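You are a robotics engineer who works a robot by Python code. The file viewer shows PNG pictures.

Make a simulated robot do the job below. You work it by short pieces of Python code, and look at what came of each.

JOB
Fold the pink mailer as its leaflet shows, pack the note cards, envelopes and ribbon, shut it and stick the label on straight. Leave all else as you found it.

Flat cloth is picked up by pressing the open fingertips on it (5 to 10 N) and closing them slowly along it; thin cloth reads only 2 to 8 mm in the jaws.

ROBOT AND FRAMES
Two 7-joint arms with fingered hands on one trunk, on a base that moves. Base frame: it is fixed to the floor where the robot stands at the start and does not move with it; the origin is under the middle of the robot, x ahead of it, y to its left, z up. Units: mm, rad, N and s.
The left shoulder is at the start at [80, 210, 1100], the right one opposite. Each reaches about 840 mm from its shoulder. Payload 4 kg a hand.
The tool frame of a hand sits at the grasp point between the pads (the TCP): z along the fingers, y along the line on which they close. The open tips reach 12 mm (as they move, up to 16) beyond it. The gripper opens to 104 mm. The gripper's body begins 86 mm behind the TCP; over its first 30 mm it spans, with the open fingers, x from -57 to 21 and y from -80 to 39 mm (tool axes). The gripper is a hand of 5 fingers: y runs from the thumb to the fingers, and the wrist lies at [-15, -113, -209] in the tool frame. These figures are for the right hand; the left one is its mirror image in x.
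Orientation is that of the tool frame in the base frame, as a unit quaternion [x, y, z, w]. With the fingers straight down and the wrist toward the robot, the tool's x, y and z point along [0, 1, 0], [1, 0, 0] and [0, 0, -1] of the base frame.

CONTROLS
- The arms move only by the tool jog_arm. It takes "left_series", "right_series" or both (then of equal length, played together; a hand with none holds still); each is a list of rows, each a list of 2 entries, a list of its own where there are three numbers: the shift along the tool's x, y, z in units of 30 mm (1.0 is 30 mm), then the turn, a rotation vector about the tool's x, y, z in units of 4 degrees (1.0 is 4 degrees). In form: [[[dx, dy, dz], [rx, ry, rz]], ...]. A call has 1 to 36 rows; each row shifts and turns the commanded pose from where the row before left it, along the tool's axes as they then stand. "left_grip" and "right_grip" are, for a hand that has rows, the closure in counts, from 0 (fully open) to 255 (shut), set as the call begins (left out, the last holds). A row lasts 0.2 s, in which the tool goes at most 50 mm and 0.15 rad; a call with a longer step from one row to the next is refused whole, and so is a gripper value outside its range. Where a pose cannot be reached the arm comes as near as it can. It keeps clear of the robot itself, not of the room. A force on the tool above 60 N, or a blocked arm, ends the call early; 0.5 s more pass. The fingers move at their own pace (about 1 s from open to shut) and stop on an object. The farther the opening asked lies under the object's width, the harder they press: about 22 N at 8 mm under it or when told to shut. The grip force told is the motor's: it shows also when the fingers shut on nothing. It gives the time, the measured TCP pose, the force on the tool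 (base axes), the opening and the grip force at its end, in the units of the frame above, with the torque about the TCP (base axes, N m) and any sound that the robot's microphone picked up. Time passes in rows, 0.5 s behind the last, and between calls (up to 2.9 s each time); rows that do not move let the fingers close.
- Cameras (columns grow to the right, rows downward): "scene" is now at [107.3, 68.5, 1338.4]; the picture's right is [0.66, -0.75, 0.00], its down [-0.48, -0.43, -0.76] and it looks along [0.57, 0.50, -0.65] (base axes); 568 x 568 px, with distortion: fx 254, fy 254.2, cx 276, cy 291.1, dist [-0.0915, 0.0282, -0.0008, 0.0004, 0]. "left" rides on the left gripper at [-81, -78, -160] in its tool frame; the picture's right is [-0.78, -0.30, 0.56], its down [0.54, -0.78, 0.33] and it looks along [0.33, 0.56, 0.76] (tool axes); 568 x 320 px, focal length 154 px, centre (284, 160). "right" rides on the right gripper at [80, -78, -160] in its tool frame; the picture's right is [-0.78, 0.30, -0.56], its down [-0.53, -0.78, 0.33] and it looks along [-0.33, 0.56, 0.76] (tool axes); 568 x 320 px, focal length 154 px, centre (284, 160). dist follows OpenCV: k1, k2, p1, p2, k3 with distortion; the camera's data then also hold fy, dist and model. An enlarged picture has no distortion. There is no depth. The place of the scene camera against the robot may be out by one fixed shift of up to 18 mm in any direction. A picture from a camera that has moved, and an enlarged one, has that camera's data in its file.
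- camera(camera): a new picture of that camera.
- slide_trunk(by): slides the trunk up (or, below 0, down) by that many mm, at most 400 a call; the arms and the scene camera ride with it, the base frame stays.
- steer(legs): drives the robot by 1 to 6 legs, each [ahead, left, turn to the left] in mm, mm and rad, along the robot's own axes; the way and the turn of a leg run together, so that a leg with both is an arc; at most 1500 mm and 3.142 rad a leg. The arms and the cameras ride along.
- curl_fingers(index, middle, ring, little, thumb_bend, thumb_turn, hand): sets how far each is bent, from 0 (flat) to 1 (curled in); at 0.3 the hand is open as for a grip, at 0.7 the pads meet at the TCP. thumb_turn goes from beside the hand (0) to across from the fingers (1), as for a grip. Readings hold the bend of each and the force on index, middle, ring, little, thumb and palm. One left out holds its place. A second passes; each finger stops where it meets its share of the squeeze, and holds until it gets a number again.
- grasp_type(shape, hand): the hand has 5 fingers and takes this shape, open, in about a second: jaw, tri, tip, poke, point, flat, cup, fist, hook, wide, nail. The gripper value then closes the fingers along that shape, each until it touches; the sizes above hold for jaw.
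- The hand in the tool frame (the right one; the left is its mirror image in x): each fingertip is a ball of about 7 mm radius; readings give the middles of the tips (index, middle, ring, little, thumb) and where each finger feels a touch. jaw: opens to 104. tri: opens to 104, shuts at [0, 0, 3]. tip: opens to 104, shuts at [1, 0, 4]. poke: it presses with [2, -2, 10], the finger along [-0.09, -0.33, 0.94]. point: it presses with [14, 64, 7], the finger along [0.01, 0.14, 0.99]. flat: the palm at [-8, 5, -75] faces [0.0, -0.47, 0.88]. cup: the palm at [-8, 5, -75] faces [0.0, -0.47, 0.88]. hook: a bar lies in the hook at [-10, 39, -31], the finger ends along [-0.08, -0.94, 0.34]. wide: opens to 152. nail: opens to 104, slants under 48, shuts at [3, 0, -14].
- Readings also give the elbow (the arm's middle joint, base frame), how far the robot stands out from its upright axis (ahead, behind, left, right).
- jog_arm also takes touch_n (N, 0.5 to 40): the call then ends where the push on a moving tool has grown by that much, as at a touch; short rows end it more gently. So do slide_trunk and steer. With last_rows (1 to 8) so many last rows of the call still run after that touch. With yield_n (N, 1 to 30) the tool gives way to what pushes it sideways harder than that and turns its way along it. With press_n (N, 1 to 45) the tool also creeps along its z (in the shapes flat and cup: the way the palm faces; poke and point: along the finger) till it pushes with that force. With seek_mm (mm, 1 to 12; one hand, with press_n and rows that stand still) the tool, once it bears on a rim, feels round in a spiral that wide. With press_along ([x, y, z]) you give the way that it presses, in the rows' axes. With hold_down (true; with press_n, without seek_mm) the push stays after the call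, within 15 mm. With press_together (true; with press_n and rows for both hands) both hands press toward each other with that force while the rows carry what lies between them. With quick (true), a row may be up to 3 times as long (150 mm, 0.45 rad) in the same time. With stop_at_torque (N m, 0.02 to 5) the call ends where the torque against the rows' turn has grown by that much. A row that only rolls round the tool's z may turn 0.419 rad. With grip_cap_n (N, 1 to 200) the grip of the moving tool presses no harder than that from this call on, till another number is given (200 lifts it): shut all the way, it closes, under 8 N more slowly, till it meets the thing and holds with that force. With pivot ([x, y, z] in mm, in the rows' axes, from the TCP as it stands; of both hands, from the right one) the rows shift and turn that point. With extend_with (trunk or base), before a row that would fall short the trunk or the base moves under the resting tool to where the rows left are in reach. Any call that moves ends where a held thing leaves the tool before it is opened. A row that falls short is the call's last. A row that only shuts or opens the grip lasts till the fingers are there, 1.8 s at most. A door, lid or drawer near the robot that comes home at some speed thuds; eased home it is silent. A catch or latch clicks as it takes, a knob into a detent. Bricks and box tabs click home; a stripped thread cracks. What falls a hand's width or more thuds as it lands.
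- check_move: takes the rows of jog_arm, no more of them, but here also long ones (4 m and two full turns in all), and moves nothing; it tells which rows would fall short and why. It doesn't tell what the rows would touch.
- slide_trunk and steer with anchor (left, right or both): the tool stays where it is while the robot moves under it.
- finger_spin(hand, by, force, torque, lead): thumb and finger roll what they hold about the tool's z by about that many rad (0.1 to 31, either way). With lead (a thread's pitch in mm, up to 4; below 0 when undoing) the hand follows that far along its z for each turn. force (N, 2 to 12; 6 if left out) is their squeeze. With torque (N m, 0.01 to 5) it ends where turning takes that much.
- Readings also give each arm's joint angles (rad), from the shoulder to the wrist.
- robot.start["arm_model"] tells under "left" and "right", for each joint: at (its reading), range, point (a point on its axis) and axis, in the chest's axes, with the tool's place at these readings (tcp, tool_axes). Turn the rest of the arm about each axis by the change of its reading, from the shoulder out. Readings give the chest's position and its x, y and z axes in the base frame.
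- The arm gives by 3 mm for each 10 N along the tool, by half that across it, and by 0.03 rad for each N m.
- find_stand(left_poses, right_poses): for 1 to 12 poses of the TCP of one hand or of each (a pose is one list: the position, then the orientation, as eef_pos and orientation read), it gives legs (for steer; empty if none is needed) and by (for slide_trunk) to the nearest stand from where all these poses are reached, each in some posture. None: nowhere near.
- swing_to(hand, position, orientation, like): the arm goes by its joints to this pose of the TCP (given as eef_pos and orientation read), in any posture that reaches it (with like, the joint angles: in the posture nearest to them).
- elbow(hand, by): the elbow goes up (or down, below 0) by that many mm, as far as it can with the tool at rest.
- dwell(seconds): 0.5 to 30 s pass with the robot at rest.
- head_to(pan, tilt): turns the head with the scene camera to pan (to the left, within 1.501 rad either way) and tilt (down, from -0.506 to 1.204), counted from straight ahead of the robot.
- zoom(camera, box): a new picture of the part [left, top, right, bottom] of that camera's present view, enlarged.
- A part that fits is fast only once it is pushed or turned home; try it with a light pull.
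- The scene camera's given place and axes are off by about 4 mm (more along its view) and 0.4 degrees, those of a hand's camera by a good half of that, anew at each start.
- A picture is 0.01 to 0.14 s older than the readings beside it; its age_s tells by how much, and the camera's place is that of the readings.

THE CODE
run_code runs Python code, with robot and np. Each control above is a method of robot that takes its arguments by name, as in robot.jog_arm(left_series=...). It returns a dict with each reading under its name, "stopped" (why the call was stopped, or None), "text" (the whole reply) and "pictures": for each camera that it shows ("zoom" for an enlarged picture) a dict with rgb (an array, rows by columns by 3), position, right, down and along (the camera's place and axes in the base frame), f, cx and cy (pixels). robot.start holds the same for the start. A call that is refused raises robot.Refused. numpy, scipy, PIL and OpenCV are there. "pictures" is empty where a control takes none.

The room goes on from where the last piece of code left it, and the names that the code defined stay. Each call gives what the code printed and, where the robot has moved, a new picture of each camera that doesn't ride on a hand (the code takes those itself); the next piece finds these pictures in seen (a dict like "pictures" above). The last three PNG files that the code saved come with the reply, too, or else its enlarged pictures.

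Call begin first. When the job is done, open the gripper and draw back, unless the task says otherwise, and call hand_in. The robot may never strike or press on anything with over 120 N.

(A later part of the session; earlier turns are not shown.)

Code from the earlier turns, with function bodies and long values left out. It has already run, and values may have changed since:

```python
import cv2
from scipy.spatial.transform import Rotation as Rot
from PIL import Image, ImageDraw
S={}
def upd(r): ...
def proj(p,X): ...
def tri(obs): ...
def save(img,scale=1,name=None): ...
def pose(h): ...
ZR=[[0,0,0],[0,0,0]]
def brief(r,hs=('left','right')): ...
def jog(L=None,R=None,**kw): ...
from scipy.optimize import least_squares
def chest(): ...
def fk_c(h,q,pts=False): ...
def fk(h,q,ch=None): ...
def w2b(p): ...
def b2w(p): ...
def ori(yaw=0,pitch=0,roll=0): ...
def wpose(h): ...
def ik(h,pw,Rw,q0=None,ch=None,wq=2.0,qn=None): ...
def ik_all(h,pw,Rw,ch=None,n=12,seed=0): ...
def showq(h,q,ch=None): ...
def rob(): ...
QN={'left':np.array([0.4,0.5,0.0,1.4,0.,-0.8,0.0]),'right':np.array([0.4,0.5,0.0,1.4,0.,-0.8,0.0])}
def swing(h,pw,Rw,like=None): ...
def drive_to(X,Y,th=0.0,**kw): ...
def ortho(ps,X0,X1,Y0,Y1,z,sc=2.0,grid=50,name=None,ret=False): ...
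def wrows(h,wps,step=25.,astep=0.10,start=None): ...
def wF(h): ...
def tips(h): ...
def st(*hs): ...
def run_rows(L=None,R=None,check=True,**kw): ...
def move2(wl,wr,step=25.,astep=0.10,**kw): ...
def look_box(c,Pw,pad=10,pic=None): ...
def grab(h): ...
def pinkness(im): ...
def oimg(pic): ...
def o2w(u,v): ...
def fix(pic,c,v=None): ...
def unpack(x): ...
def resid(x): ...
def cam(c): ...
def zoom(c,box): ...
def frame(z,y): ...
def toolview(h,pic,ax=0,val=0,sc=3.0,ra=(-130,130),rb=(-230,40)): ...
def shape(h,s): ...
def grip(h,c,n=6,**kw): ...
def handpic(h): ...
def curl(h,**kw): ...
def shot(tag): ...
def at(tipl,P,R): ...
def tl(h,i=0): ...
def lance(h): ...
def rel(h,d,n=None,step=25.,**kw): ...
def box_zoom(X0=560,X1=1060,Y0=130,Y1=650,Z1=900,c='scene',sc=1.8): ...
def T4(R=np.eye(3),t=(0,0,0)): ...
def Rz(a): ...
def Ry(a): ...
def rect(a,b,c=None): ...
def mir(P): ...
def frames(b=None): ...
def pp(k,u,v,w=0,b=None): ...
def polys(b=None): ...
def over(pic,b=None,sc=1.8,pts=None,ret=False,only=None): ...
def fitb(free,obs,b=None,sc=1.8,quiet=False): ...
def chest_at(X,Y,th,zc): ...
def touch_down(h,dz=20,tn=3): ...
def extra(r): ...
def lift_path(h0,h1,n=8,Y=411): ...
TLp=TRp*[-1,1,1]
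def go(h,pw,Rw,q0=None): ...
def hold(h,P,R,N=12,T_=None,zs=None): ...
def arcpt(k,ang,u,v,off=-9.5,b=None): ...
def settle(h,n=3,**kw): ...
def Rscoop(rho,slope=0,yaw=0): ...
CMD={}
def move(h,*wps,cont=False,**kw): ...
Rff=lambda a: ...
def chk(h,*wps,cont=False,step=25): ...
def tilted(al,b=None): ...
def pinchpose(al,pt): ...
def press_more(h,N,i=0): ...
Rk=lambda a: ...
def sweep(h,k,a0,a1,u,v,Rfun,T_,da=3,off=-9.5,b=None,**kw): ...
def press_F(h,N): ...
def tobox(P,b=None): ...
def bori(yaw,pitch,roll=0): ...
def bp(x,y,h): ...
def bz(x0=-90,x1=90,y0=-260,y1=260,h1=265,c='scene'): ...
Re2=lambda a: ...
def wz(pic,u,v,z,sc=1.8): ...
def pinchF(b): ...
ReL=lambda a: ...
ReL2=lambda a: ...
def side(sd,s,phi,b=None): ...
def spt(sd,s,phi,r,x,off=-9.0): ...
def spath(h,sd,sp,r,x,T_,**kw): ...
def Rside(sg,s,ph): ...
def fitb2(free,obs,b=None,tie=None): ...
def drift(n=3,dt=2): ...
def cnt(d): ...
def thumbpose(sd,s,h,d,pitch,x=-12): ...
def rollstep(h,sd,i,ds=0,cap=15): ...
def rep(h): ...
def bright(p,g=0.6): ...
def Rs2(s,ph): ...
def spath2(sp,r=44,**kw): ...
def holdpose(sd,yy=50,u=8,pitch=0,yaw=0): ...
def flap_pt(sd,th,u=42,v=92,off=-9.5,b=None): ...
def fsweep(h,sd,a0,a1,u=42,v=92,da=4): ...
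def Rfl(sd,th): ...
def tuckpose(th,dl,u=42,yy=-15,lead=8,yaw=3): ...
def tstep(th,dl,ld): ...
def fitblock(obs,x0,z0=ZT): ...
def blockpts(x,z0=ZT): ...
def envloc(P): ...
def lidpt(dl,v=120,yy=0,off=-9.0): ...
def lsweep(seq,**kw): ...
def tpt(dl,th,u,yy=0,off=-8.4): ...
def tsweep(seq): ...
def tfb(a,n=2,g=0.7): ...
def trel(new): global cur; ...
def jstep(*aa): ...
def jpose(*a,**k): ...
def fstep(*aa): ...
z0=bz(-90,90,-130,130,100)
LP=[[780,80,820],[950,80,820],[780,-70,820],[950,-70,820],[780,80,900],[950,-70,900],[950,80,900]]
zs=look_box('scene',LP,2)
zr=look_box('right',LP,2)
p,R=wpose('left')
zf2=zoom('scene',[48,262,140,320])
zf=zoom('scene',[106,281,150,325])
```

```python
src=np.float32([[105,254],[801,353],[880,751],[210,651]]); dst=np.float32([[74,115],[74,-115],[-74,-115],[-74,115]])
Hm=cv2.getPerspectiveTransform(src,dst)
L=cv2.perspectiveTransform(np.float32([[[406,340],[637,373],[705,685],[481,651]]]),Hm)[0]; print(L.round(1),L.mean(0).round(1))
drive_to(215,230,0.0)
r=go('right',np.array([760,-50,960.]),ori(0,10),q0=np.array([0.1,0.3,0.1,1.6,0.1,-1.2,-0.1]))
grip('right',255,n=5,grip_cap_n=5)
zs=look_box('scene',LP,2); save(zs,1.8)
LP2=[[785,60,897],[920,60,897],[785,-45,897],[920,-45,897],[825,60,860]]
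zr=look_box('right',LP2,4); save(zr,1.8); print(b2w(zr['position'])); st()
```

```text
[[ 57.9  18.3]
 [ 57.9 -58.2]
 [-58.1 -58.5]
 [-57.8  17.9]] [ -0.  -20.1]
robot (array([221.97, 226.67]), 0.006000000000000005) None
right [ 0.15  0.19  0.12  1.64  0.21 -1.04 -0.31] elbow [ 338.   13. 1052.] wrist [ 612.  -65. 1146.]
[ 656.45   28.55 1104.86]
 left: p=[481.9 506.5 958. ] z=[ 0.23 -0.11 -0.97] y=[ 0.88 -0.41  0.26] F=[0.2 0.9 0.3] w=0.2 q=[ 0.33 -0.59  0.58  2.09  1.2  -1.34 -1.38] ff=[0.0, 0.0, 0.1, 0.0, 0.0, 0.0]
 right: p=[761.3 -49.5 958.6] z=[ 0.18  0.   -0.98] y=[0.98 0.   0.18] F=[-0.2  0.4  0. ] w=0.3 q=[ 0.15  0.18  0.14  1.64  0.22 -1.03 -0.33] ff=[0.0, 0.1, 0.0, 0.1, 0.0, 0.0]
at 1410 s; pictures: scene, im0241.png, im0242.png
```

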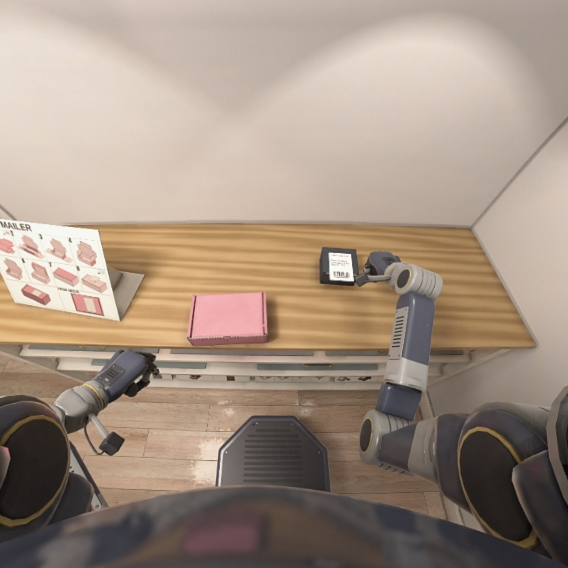

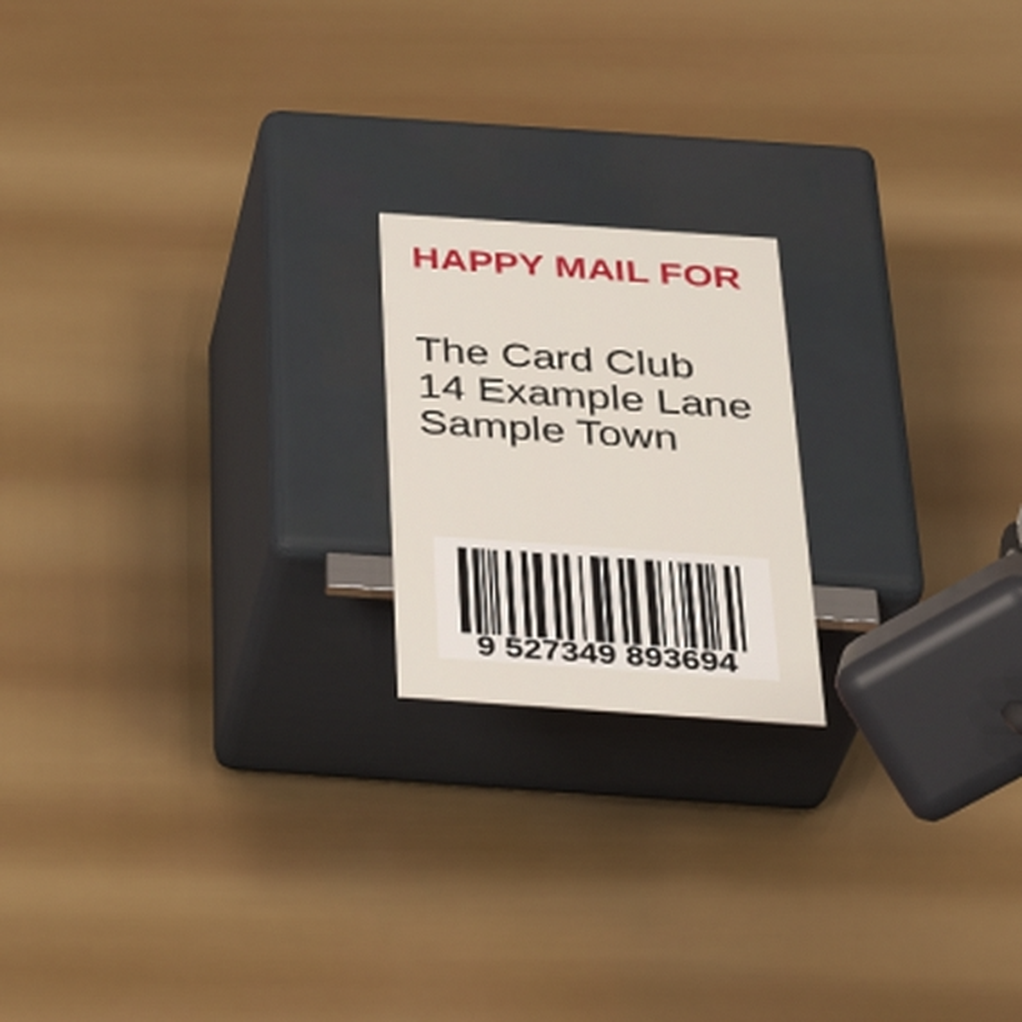

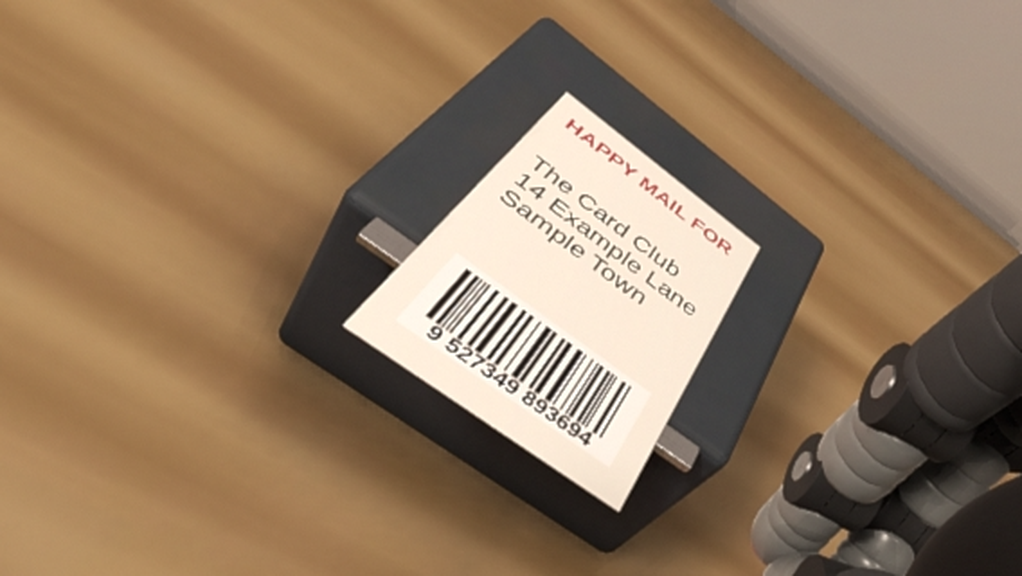

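```python
def labpts(x,lx=116,ly=76):
    R=Rot.from_euler('ZYX',x[3:6],degrees=True)
    return np.array([np.array(x[:3])+R.apply([a*lx/2,b_*ly/2,0]) for a,b_ in[(1,1),(1,-1),(-1,-1),(-1,1)]])
def fitlab(obs,x0,free=(0,1,2,3,4,5),size=False):
    x0=np.array(x0,float)
    def f(v):
        x=x0.copy(); x[list(free)]=v[:len(free)]; P=labpts(x,*(v[len(free):] if size else ()))
        return np.concatenate([(proj(pic,w2b(P[i]))[0]+.5)*sc-[a,c] for pic,sc,i,a,c in obs])
    v0=np.r_[x0[list(free)],[116,76] if size else []]; s=least_squares(f,v0); x=x0.copy(); x[list(free)]=s.x[:len(free)]
    print(x.round(2),s.x[len(free):].round(1),'res',np.abs(f(s.x)).max().round(1)); return x
obsL=[(zs,1.8,0,379,213),(zs,1.8,1,777,239),(zs,1.8,2,826,726),(zs,1.8,3,398,697),(zr,1.8,0,566,92),(zr,1.8,1,760,246),(zr,1.8,2,620,512),(zr,1.8,3,343,325)]
LB=fitlab(obsL,[850,4,897,-4.5,0,0],size=True); LB=fitlab(obsL,[850,4,897,-4.5,0,0],free=(0,1,2,3)); LBr=fitlab(obsL[4:],[850,4,897,-4.5,0,0],free=(0,1,2,3))
def lloc(P): return Rot.from_euler('z',-LB[3],degrees=True).apply(np.array(P)-LB[:3])
for nm,a,c in [('bar front top',(326,586),(357,235)),('bar front top R',(879,622),(692,462)),('stand front top L',(275,552),(347,195)),('stand bottom L',(217,762),(281,337))]:
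    def f(P): return np.r_[(proj(zs,w2b(P))[0]+.5)*1.8-a,(proj(zr,w2b(P))[0]+.5)*1.8-c]
    s=least_squares(f,[820,40,890]); print(nm,lloc(s.x).round(1),np.abs(s.fun).max().round(1))
```

```text
[852.28   2.88 893.97  -4.21  -1.28   0.4 ] [113.2  77. ] res 4.7
[852.24   2.96 894.34  -4.5    0.     0.  ] [] res 6.7
[851.22   2.66 896.91  -4.42   0.     0.  ] [] res 2.2
bar front top [-32.4  50.5  -2. ] 1.4
bar front top R [-29.3 -51.4  -4.8] 4.9
stand front top L [-23.1  59.2  -4.3] 3.5
stand bottom L [-20.3  59.1 -78.4] 0.2
at 1410 s; pictures: none, as the robot has not moved
```

```python
LB=np.array([851.5,2.8,896,-4.45,0,0])
def lw(x,y,z): return LB[:3]+Rot.from_euler('z',LB[3],degrees=True).apply([x,y,z])
shape('right','tri'); grip('right',cnt(46),n=5)
r=move('right',(np.array([720,-20,1010.]),ori(0,15)),step=20)
drive_to(165,215,0.0); upd(robot.slide_trunk(by=1310-chest()[0][2])); st('right')
Rk=ori(LB[3],63)
q0=np.array([0,0,0,1.2,0,0.5,0])
for P in [lw(-120,0,90),lw(-110,0,5),lw(-48,0,1.6)]:
    q,e,er=ik('right',P,Rk,q0); print(e.round(1),end=' '); showq('right',q.round(2))
```

```text
robot (array([167.05, 213.49]), 0.0050000000000000044) None
 right: p=[660.4 -34.6 971. ] z=[ 0.26 -0.   -0.97] y=[ 0.97 -0.01  0.26] F=[0.1 0.1 1.1] w=30.9 q=[ 0.09  0.03  0.12  1.93  0.19 -1.07 -0.23] ff=[0.0, 0.0, 0.1, 0.1, 0.0, 0.1]
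0.0 right [ 0.07 -0.09 -0.09  1.47  0.27  0.38 -0.28] elbow [ 195.    8. 1017.] wrist [494.  14. 980.]
0.0 right [-0.02  0.02 -0.01  1.08  0.17  0.66 -0.16] elbow [ 228.    6. 1014.] wrist [505.  15. 896.]
0.0 right [-0.05  0.23  0.05  0.84  0.11  0.68 -0.11] elbow [ 291.   10. 1017.] wrist [564.  12. 891.]
at 1418 s; pictures: scene
```

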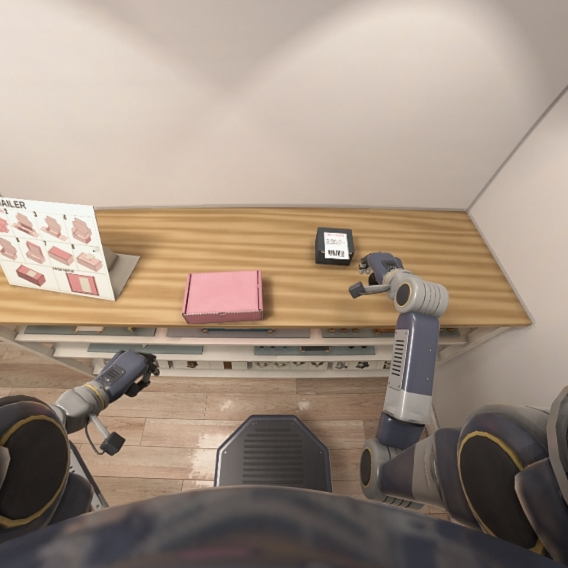

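```python
r=go('right',lw(-130,0,100),Rk,q0=q0)
r=move('right',(lw(-100,0,2),Rk),step=12); r=run_rows(R=[ZR]*2,check=False); st('right')
print([lloc(t).round(1) for t in tips('right')])
pR,RR=wpose('right'); locs=[RR.inv().apply(t-pR).round(1) for t in tips('right')]; print(locs)
zr2=look_box('right',list(labpts(LB))+[lw(-110,0,30),lw(-110,0,-35),lw(-20,60,-40)],4); print(lloc(b2w(zr2['position']))); over(zr2,sc=1.8,pts=list(labpts(LB))+[tips('right')[i] for i in(0,1,4)],only=['none'])
```

```text
right [ 0.11 -0.13 -0.13  1.53  0.27  0.35 -0.28] elbow [ 184.   11. 1019.] wrist [483.  16. 990.]
 right: p=[751.9   9.7 898.5] z=[ 0.89 -0.07 -0.45] y=[ 0.45 -0.04  0.89] F=[-0.4  0.   0.3] w=30.9 q=[ 0.1   0.05 -0.13  1.05  0.18  0.66 -0.15] ff=[0.0, 0.0, 0.0, 0.1, 0.0, 0.1]
[array([-85.2,   7.6,  20.7]), array([-86.2,  -9.6,  21.2]), array([-153.7,  -24.9,   20.9]), array([-158.6,  -37.2,   24.2]), array([-107.9,   -1.1,  -20.6])]
[array([ 8.5, 22.9,  4.8]), array([-8.7, 22.8,  3.6]), array([-23.9,  -8.1, -56.4]), array([-36.2,  -7.4, -62.3]), array([ -0.2, -24.2,   3.3])]
[-277.73   79.39    6.26]
at 1423 s; pictures: scene, im0243.png
```

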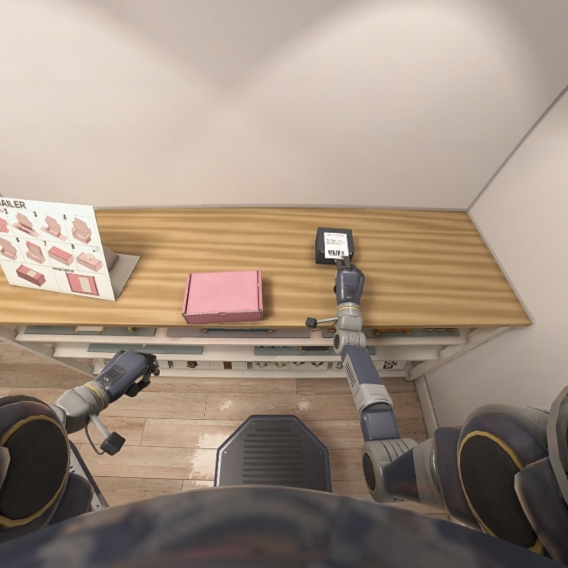

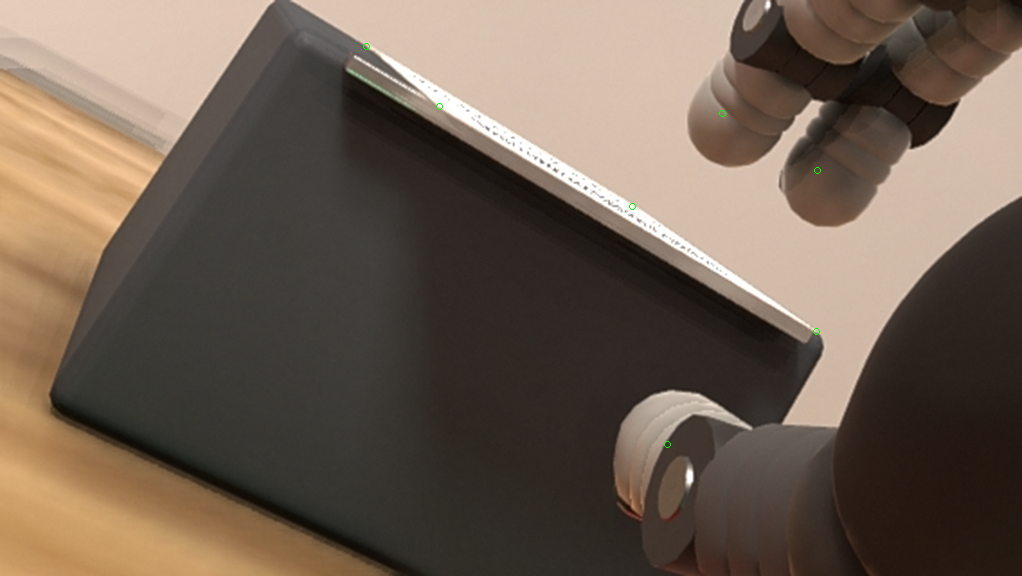

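```python
r=move('right',(lw(-48,0,1.0),Rk),step=6,cont=True); r=run_rows(R=[ZR]*2,check=False)
t=[lloc(x) for x in tips('right')]; print(np.round(t,1),wF('right'))
mid=((t[0]+t[1])/2+t[4])/2; e=np.array([-44.6,0,-1.4])-mid; print(mid,e)
p,R=CMD['right']; r=move('right',(p+Rot.from_euler('z',LB[3],degrees=True).apply(e),R),step=1,cont=True); r=run_rows(R=[ZR]*2,check=False)
r=grip('right',255,n=8,grip_cap_n=10); print(S['right_gripper_width'],S['right_finger forces'],wF('right'),np.round([lloc(x) for x in tips('right')],1))
zr2=look_box('right',list(labpts(LB))+[lw(-70,0,30),lw(-70,0,-35),lw(-20,60,-40)],4); over(zr2,sc=1.8,pts=list(labpts(LB))+[tips('right')[i] for i in(0,1,4)],only=['none'])
zs=look_box('scene',LP,2); over(zs,sc=1.8,pts=list(labpts(LB)),only=['none'])
```

```text
[[ -32.8    9.5   17.9]
 [ -33.9   -7.7   18.4]
 [-101.3  -23.    18.1]
 [-106.2  -35.3   21.4]
 [ -55.5    0.8  -23.4]] [ 0.04 -0.22  0.3 ]
[-44.42   0.85  -2.61] [-0.18 -0.85  1.21]
0.0 [4.9, 6.0, 0.0, 0.0, 9.9, 0.0] [ 0.31 -0.39  1.7 ] [[ -40.7    9.5    4.8]
 [ -40.2   -8.3    5.5]
 [-108.3  -23.8   23. ]
 [-112.5  -35.3   26.8]
 [ -47.9    1.4   -6. ]]
at 1429 s; pictures: scene, im0244.png, im0245.png
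```

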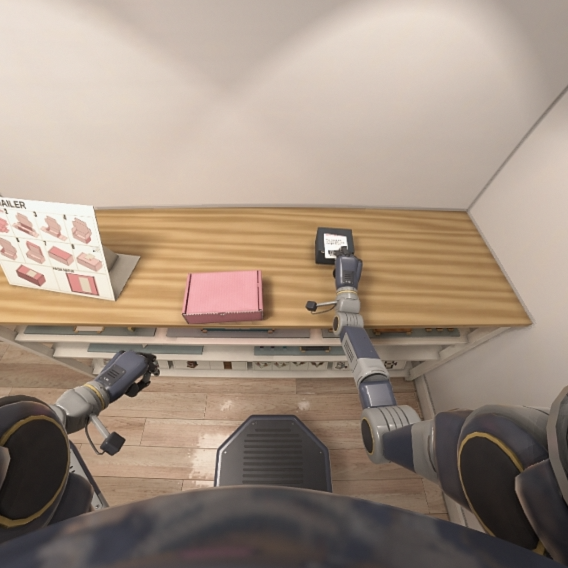

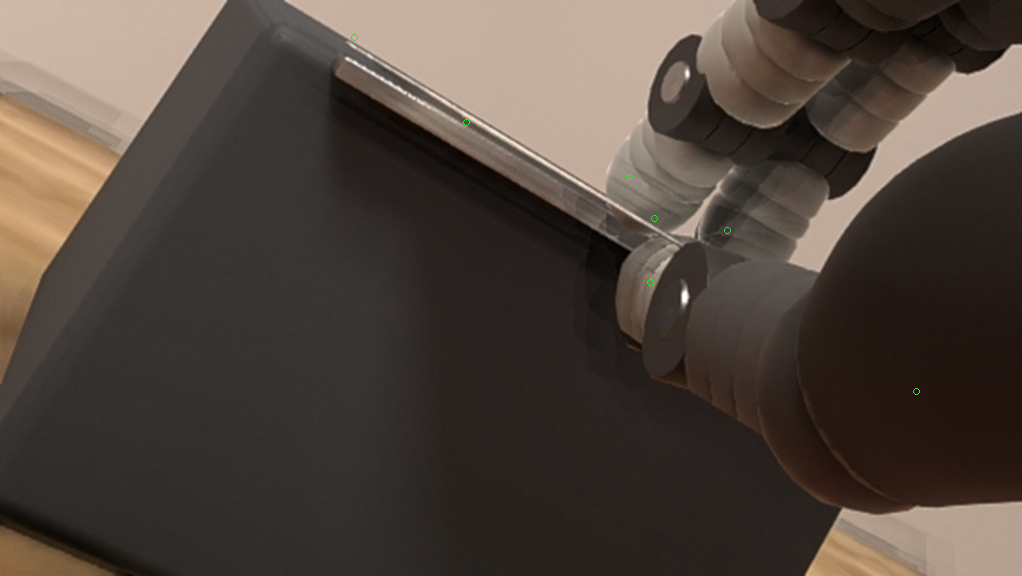

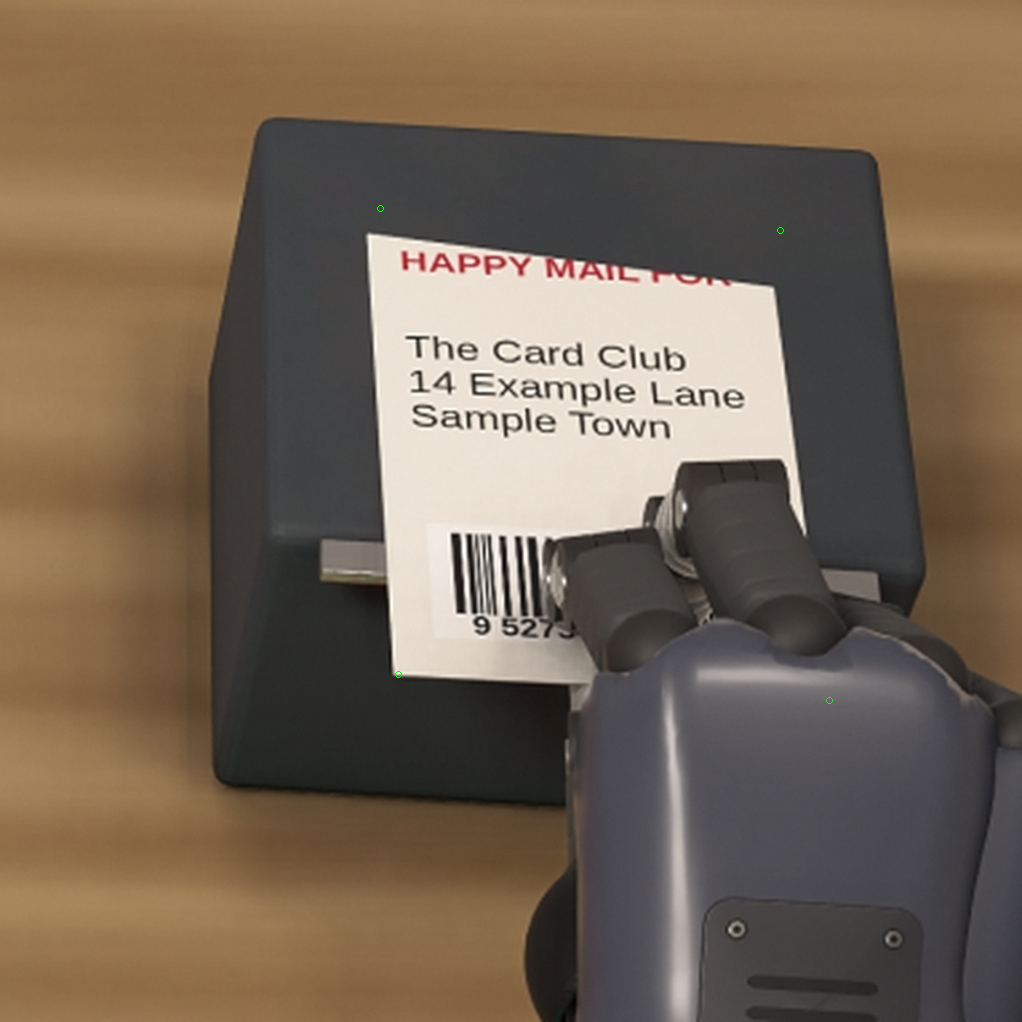

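```python
st(); print(rob(), chest())
print([lloc(t).round(1) for t in tips('right')])
p1=look_box('scene',np.array(LP,float)); save(p1['rgb'])
p2=cam('right'); save(np.array(Image.fromarray(p2['rgb']).resize((1136,640),Image.LANCZOS)))
p3=cam('scene'); save(np.array(Image.fromarray(p3['rgb']).resize((1022,1022),Image.LANCZOS)))
```

```text
left: p=[425.3 493.3 917.6] z=[ 0.23 -0.11 -0.97] y=[ 0.87 -0.41  0.26] F=[ 0.1 -0.   0.7] w=0.2 q=[ 0.33 -0.59  0.58  2.08  1.2  -1.33 -1.39] ff=[0.0, 0.1, 0.0, 0.1, 0.0, 0.0]
 right: p=[804.7   7.2 896.3] z=[ 0.89 -0.07 -0.45] y=[ 0.45 -0.04  0.89] F=[ 0.3 -0.4  1.7] w=0.0 q=[ 0.08  0.23 -0.13  0.84  0.2   0.69 -0.15] ff=[4.9, 6.0, 0.0, 0.0, 9.9, 0.0]
(array([167.39, 213.61]), 0.0050000000000000044) (array([ 101. ,  253.9, 1313.1]), array([[ 0.96, -0.26,  0.  ],
       [ 0.26,  0.96,  0.  ],
       [-0.  , -0.  ,  1.  ]]))
[array([-40.7,   9.5,   4.8]), array([-40.2,  -8.3,   5.5]), array([-108.3,  -23.8,   23. ]), array([-112.5,  -35.3,   26.8]), array([-47.9,   1.4,  -6. ])]
at 1429 s; pictures: im0246.png, im0247.png, im0248.png
```

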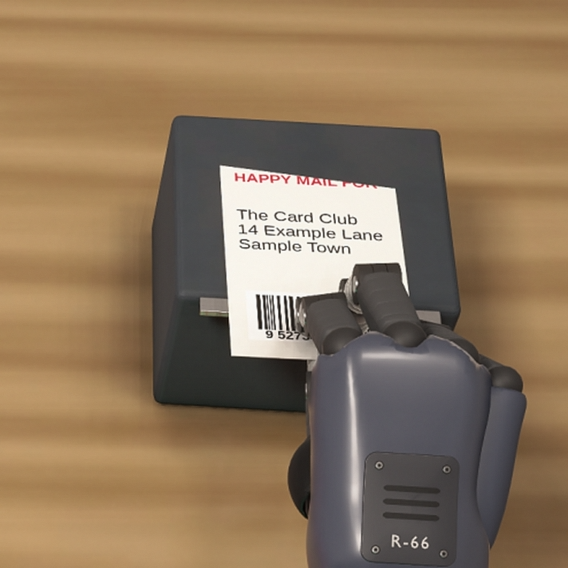

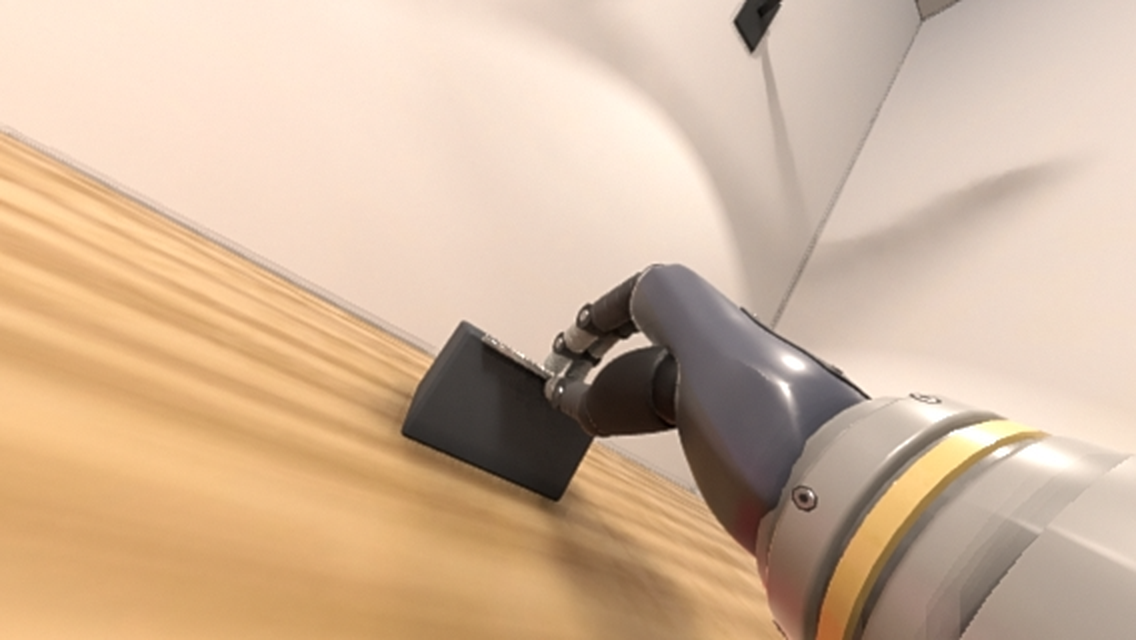

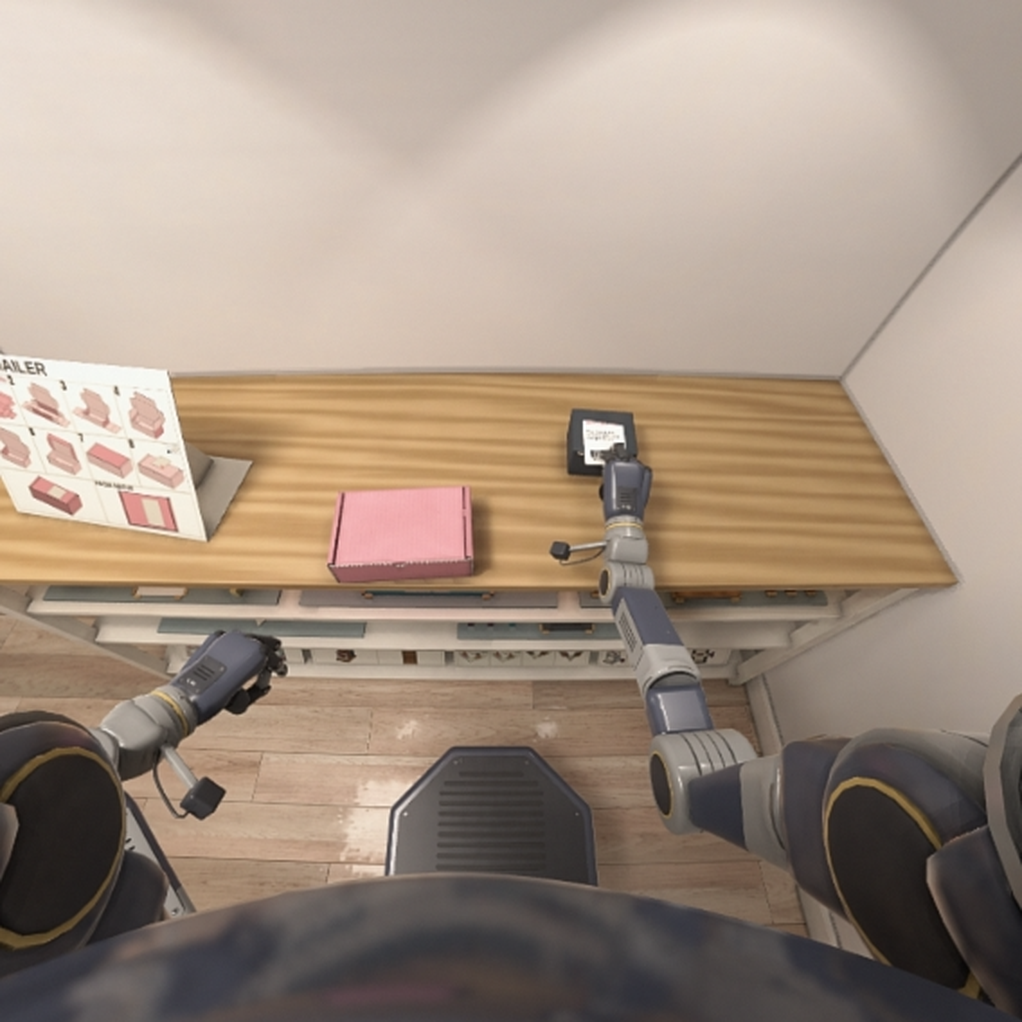

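```python
p0,R0=CMD['right']; print(p0, wpose('right')[0])
for k in range(1,4):
    r=move('right',(p0+[0,0,4*k],ori(-4.45,63+k*1.0)),step=1.5,cont=True,touch_n=4)
    print(r['stopped'],r.get('sound')); st('right')
    if r['stopped']: break
p1=look_box('scene',np.array(LP,float)); save(p1['rgb'])
p2=look_box('right',np.array(LP,float),pad=25); save(p2['rgb'])
```

```text
[803.4    5.69 898.21] [804.72   7.24 896.3 ]
None None
 right: p=[803.7   5.  901.3] z=[ 0.9  -0.06 -0.43] y=[ 0.43 -0.03  0.9 ] F=[ 0.  -0.2  0.9] w=0.2 q=[ 0.09  0.23 -0.14  0.84  0.19  0.7  -0.14] ff=[5.4, 4.3, 0.0, 0.0, 8.6, 0.0]
None None
 right: p=[804.1   4.7 905.9] z=[ 0.9  -0.07 -0.43] y=[ 0.43 -0.03  0.9 ] F=[-0.3  0.2  0.7] w=0.5 q=[ 0.09  0.23 -0.14  0.85  0.19  0.7  -0.14] ff=[4.6, 3.7, 0.1, 0.0, 7.7, 0.0]
None None
 right: p=[804.1   5.7 908.2] z=[ 0.91 -0.07 -0.4 ] y=[ 0.4  -0.03  0.91] F=[0.3 0.  0.1] w=0.5 q=[ 0.09  0.23 -0.14  0.84  0.18  0.73 -0.13] ff=[4.1, 3.4, 0.1, 0.0, 7.3, 0.0]
at 1432 s; pictures: scene, im0249.png, im0250.png
```

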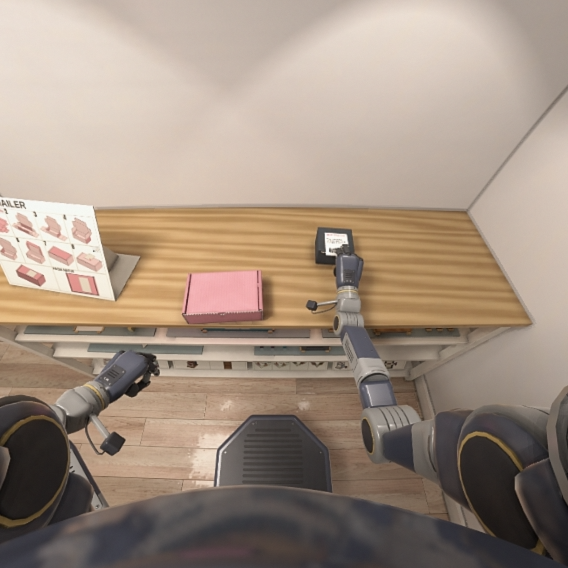

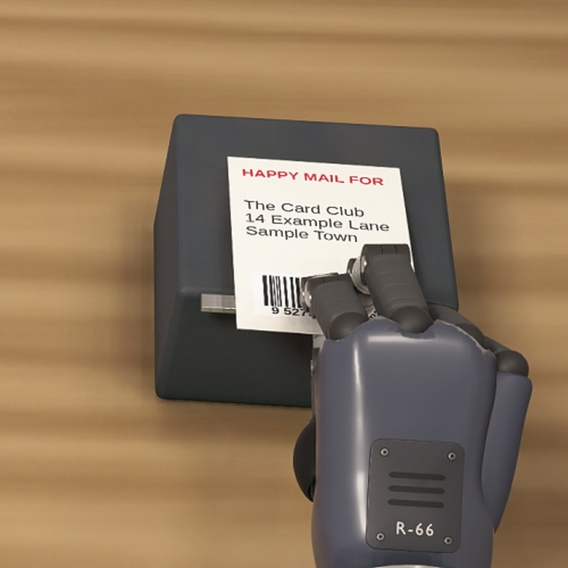

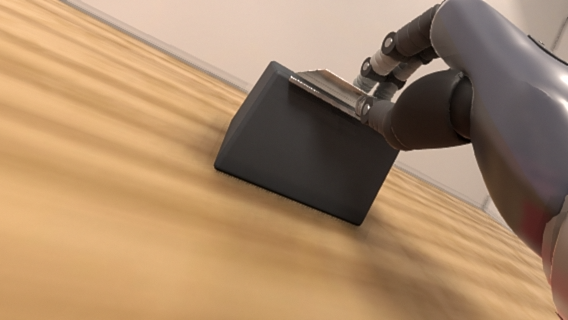

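```python
for dz,pt in[(25,69),(40,72),(60,75)]:
    r=move('right',(p0+[0,0,dz],ori(-4.45,pt)),step=2,cont=True,touch_n=4)
    print(r['stopped'],r.get('sound')); st('right')
    if r['stopped']: break
LP2=np.array(LP,float); LP2[4:,2]+=70
p1=look_box('scene',LP2); save(p1['rgb'])
p2=look_box('right',LP2,pad=25); save(p2['rgb'])
```

```text
None None
 right: p=[804.5   4.8 921.8] z=[ 0.93 -0.07 -0.36] y=[ 0.36 -0.03  0.93] F=[ 0.3 -0.4  0.5] w=0.0 q=[ 0.09  0.24 -0.14  0.84  0.18  0.78 -0.13] ff=[4.1, 3.2, 0.1, 0.0, 7.1, 0.0]
None None
 right: p=[804.9   6.3 938.2] z=[ 0.95 -0.07 -0.31] y=[ 0.31 -0.03  0.95] F=[-0.2 -0.1 -0.1] w=0.0 q=[ 0.09  0.24 -0.14  0.85  0.17  0.82 -0.12] ff=[3.7, 3.5, 0.1, 0.1, 7.2, 0.0]
None None
 right: p=[804.3   5.8 957.2] z=[ 0.96 -0.07 -0.26] y=[ 0.26 -0.02  0.97] F=[-0.8  0.2  0.1] w=0.0 q=[ 0.09  0.23 -0.14  0.89  0.16  0.84 -0.12] ff=[4.0, 3.5, 0.0, 0.0, 7.6, 0.1]
at 1438 s; pictures: scene, im0251.png, im0252.png
```

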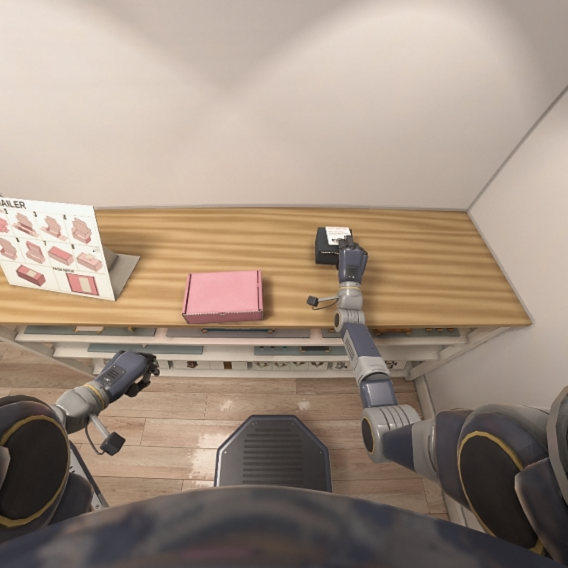

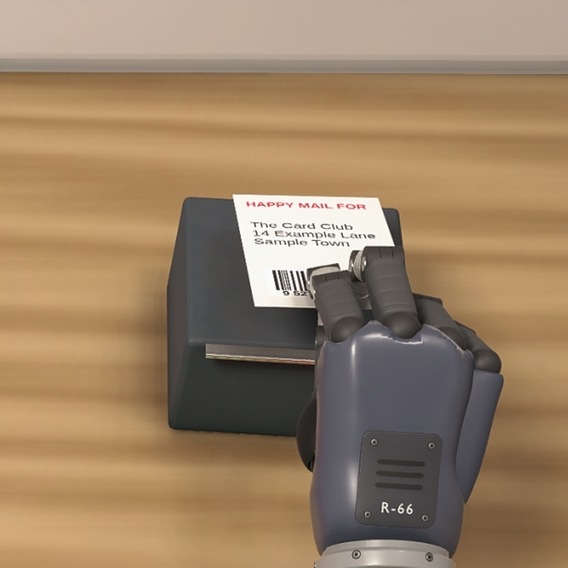

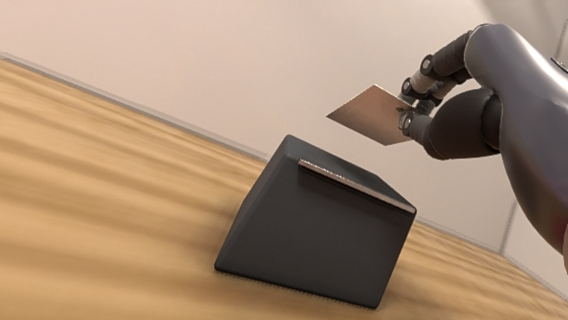

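```python
pc,Rc=wpose('right')
x0=[*(pc+ori(-4.45,75).apply([0,0,46])),-4.45,15,0]
Pl=labpts(x0)
pa=look_box('scene',Pl,pad=6); save(np.array(Image.fromarray(pa['rgb']).resize((int(568*1.8),int(pa['rgb'].shape[0]*1.8)),Image.LANCZOS)))
pb=look_box('right',Pl,pad=10); save(np.array(Image.fromarray(pb['rgb']).resize((int(568*1.8),int(pb['rgb'].shape[0]*1.8)),Image.LANCZOS)))
for p in(pa,pb): print(((proj(p,w2b(Pl))+.5)*1.8).round(0))
print([ (Rc.inv().apply(t-pc)).round(1) for t in tips('right')])
```

```text
[[163. 280.]
 [739. 311.]
 [877. 783.]
 [235. 746.]]
[[132. 294.]
 [490. 481.]
 [904. 403.]
 [421. 108.]]
[array([8.4, 6.2, 3.4]), array([-8.7,  6.1,  2.5]), array([-24.5,  -4.8, -65.3]), array([-37.3,  -6.2, -69.8]), array([ 0.2, -5.1,  2.3])]
at 1438 s; pictures: im0253.png, im0254.png
```

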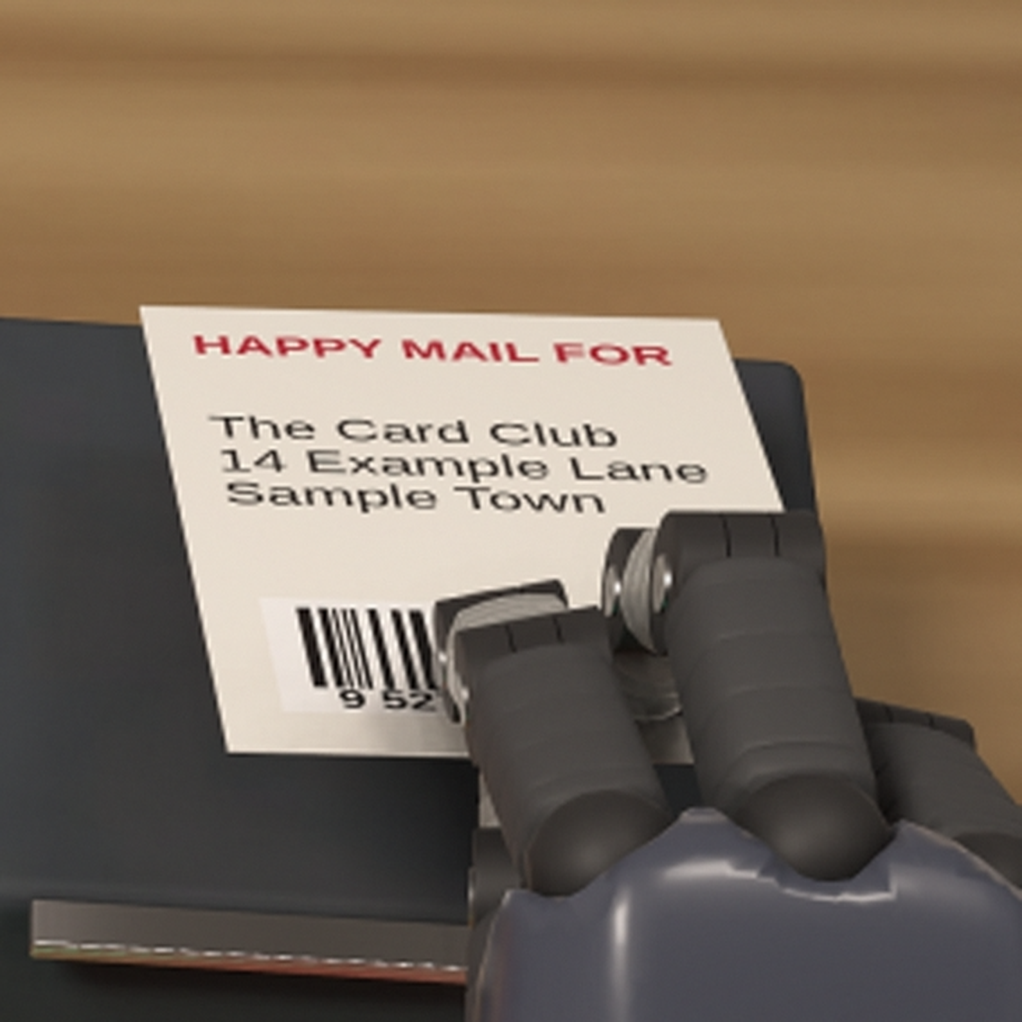

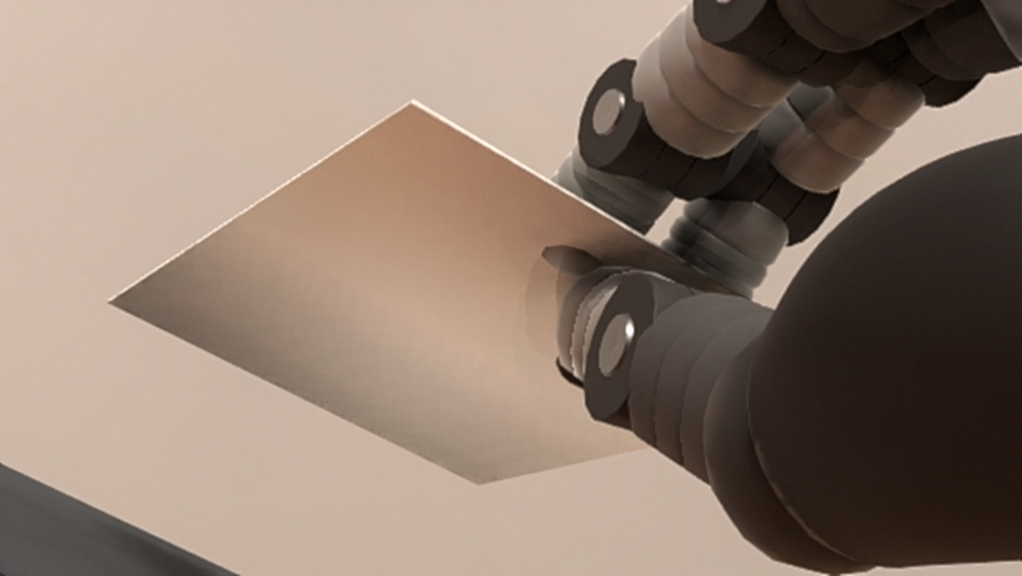

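```python
obs=[(pa,1.8,0,139,305),(pa,1.8,1,720,320),(pa,1.8,3,228,752),(pb,1.8,0,108,301),(pb,1.8,1,480,485),(pb,1.8,3,413,100)]
xl=fitlab(obs,x0)
xl2=fitlab(obs,x0,size=True)
xa=fitlab(obs[:3],xl); xb=fitlab(obs[3:],xl)
def lab_in_tool(x,pc,Rc):
    R=Rot.from_euler('ZYX',x[3:6],degrees=True)
    return Rc.inv().apply(x[:3]-pc), Rc.inv()*R
for x in(xl,xa,xb):
    pl,Rl=lab_in_tool(x,pc,Rc); print(pl.round(1),Rl.as_matrix().round(3).T)
```

```text
[847.95   4.25 944.65  -3.82  16.52  -1.23] [] res 3.3
[848.07   3.99 944.57  -3.61  16.51  -1.08] [116.   76.9] res 2.5
[843.42   5.52 949.22  -3.61  16.71  -1.16] [] res 0.0
[843.39   5.95 944.    -3.91  16.    -1.03] [] res 0.0
[ 1.8 -0.7 45.4] [[ 0.01 -0.02  1.  ]
 [ 1.   -0.03 -0.01]
 [ 0.03  1.    0.02]]
[ 2.7  2.5 39.7] [[ 0.01 -0.03  1.  ]
 [ 1.   -0.03 -0.01]
 [ 0.03  1.    0.03]]
[ 3.1 -2.6 41. ] [[ 0.01 -0.01  1.  ]
 [ 1.   -0.02 -0.01]
 [ 0.02  1.    0.01]]
at 1438 s; pictures: none, as the robot has not moved
```

```python
PL,RL=lab_in_tool(xl,pc,Rc)
# thumb outline in tool frame from the hand camera (rays cut with the plane x=const)
def ray_tool(pic,px,py,xs,sc=1.8):
    d=pic['along']+pic['right']*((px/sc-.5-pic['cx'])/pic['f'])+pic['down']*((py/sc-.5-pic['cy'])/pic['f'])
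    o=b2w(pic['position']); d=b2w(pic['position']+d)-o
    o=Rc.inv().apply(o-pc); d=Rc.inv().apply(d); t=(xs-o[0])/d[0]; return o+t*d
print('IP centre',ray_tool(pb,618,345,10).round(1),'disc low',ray_tool(pb,605,420,10).round(1),'disc top',ray_tool(pb,640,275,10).round(1))
print('prox low',ray_tool(pb,705,480,6).round(1),'meta low',ray_tool(pb,780,555,8).round(1))
r=move('right',(np.array([740,10,1000.]),ori(-2,76)),step=8,cont=True); print(r['stopped']); st('right')
for XY,z in[((110,440),1300),((130,440),1300),((130,480),1300),((130,400),1330)]:
    ch=chest_at(*XY,0,z)
    q,e,er=ik('right',bp(-44,-20,88),ori(3,76),np.array(S['right_joint angles']),ch); print(XY,z,'R',np.round(q,2),round(e,1))
    for yw in(-45,-60,-80):
        P,R=at(TLp,bp(48,-20,66),ori(yw,19))
        q,e,er=ik('left',P,R,QN['left'],ch); print('    L',yw,np.round(q,2),round(e,1))
print(TLp)
```

```text
IP centre [ 10.  -17.8 -23.2] disc low [ 10.  -26.9 -26. ] disc top [ 10.   -9.1 -22.7]
prox low [  6.  -33.  -41.5] meta low [  8.  -42.  -59.1]
None
 right: p=[741.3   8.7 999.7] z=[ 0.97 -0.03 -0.24] y=[ 0.24 -0.01  0.97] F=[-0.5  1.   0.4] w=0.0 q=[ 0.16 -0.02 -0.13  1.28  0.01  0.71 -0.01] ff=[4.0, 3.4, 0.0, 0.1, 7.4, 0.0]
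(110, 440) 1300 R [-0.   -0.03 -0.34  1.01  0.31  1.03 -0.3 ] 0.0
    L -45 [-0.21  0.62 -0.32  0.93  0.65 -0.63 -0.57] 0.0
    L -60 [-0.27  0.73 -0.05  0.74  0.89 -0.84 -1.12] 0.1
    L -80 [-0.28  1.05  0.4   0.19  0.7  -1.08 -1.67] 0.2
(130, 440) 1300 R [ 0.05 -0.09 -0.38  1.06  0.28  1.04 -0.29] 0.0
    L -45 [-0.18  0.56 -0.37  1.03  0.6  -0.64 -0.5 ] 0.0
    L -60 [-0.24  0.65 -0.15  0.87  0.89 -0.84 -1.04] 0.0
    L -80 [-0.3   0.9   0.21  0.45  0.85 -1.14 -1.55] 0.1
(130, 480) 1300 R [ 0.1  -0.13 -0.25  1.09  0.09  1.01 -0.11] 0.0
    L -45 [-0.28  0.62 -0.37  0.94  0.53 -0.58 -0.38] 0.0
    L -60 [-0.33  0.7  -0.13  0.78  0.86 -0.77 -1.  ] 0.1
    L -80 [-0.37  0.98  0.3   0.32  0.79 -1.05 -1.57] 0.1
(130, 400) 1330 R [-0.2   0.04 -0.39  0.83  0.54  1.21 -0.42] 0.0
    L -45 [-0.11  0.5  -0.34  1.    0.74 -0.62 -0.71] 0.0
    L -60 [-0.19  0.61 -0.08  0.82  0.95 -0.87 -1.21] 0.0
    L -80 [-0.23  0.89  0.28  0.37  0.82 -1.16 -1.69] 0.1
[-2.4  2.   3.5]
at 1441 s; pictures: scene
```

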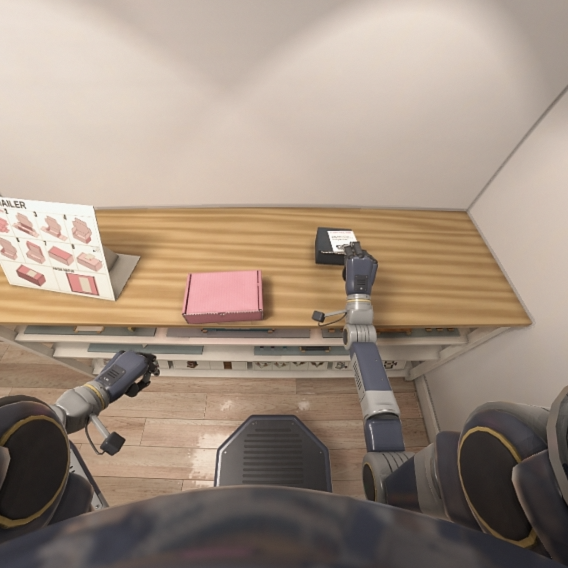

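```python
r=drive_to(130,450,0.0); st(); CMD['right']=wpose('right'); CMD['left']=wpose('left')
ps=cam('scene'); save(np.array(Image.fromarray(ps['rgb']).resize((1022,1022),Image.LANCZOS)))
pbx=bz(-85,85,-125,125,70)
print(type(pbx))
```

```text
robot (array([124.22, 457.54]), -0.0050000000000000044) None
 left: p=[392.2 728.2 917.6] z=[ 0.23 -0.11 -0.97] y=[ 0.87 -0.42  0.26] F=[ 0.1  0.3 -0.7] w=0.2 q=[ 0.33 -0.59  0.58  2.08  1.2  -1.33 -1.39] ff=[0.0, 0.0, 0.0, 0.0, 0.0, 0.1]
 right: p=[702.4 240.9 998.3] z=[ 0.97 -0.04 -0.24] y=[ 0.24 -0.01  0.97] F=[ 0.2 -0.1  0.3] w=0.0 q=[ 0.16 -0.02 -0.13  1.28  0.01  0.71 -0.01] ff=[3.9, 3.4, 0.1, 0.1, 7.6, 0.0]
<class 'dict'>
at 1443 s; pictures: scene, im0255.png
```

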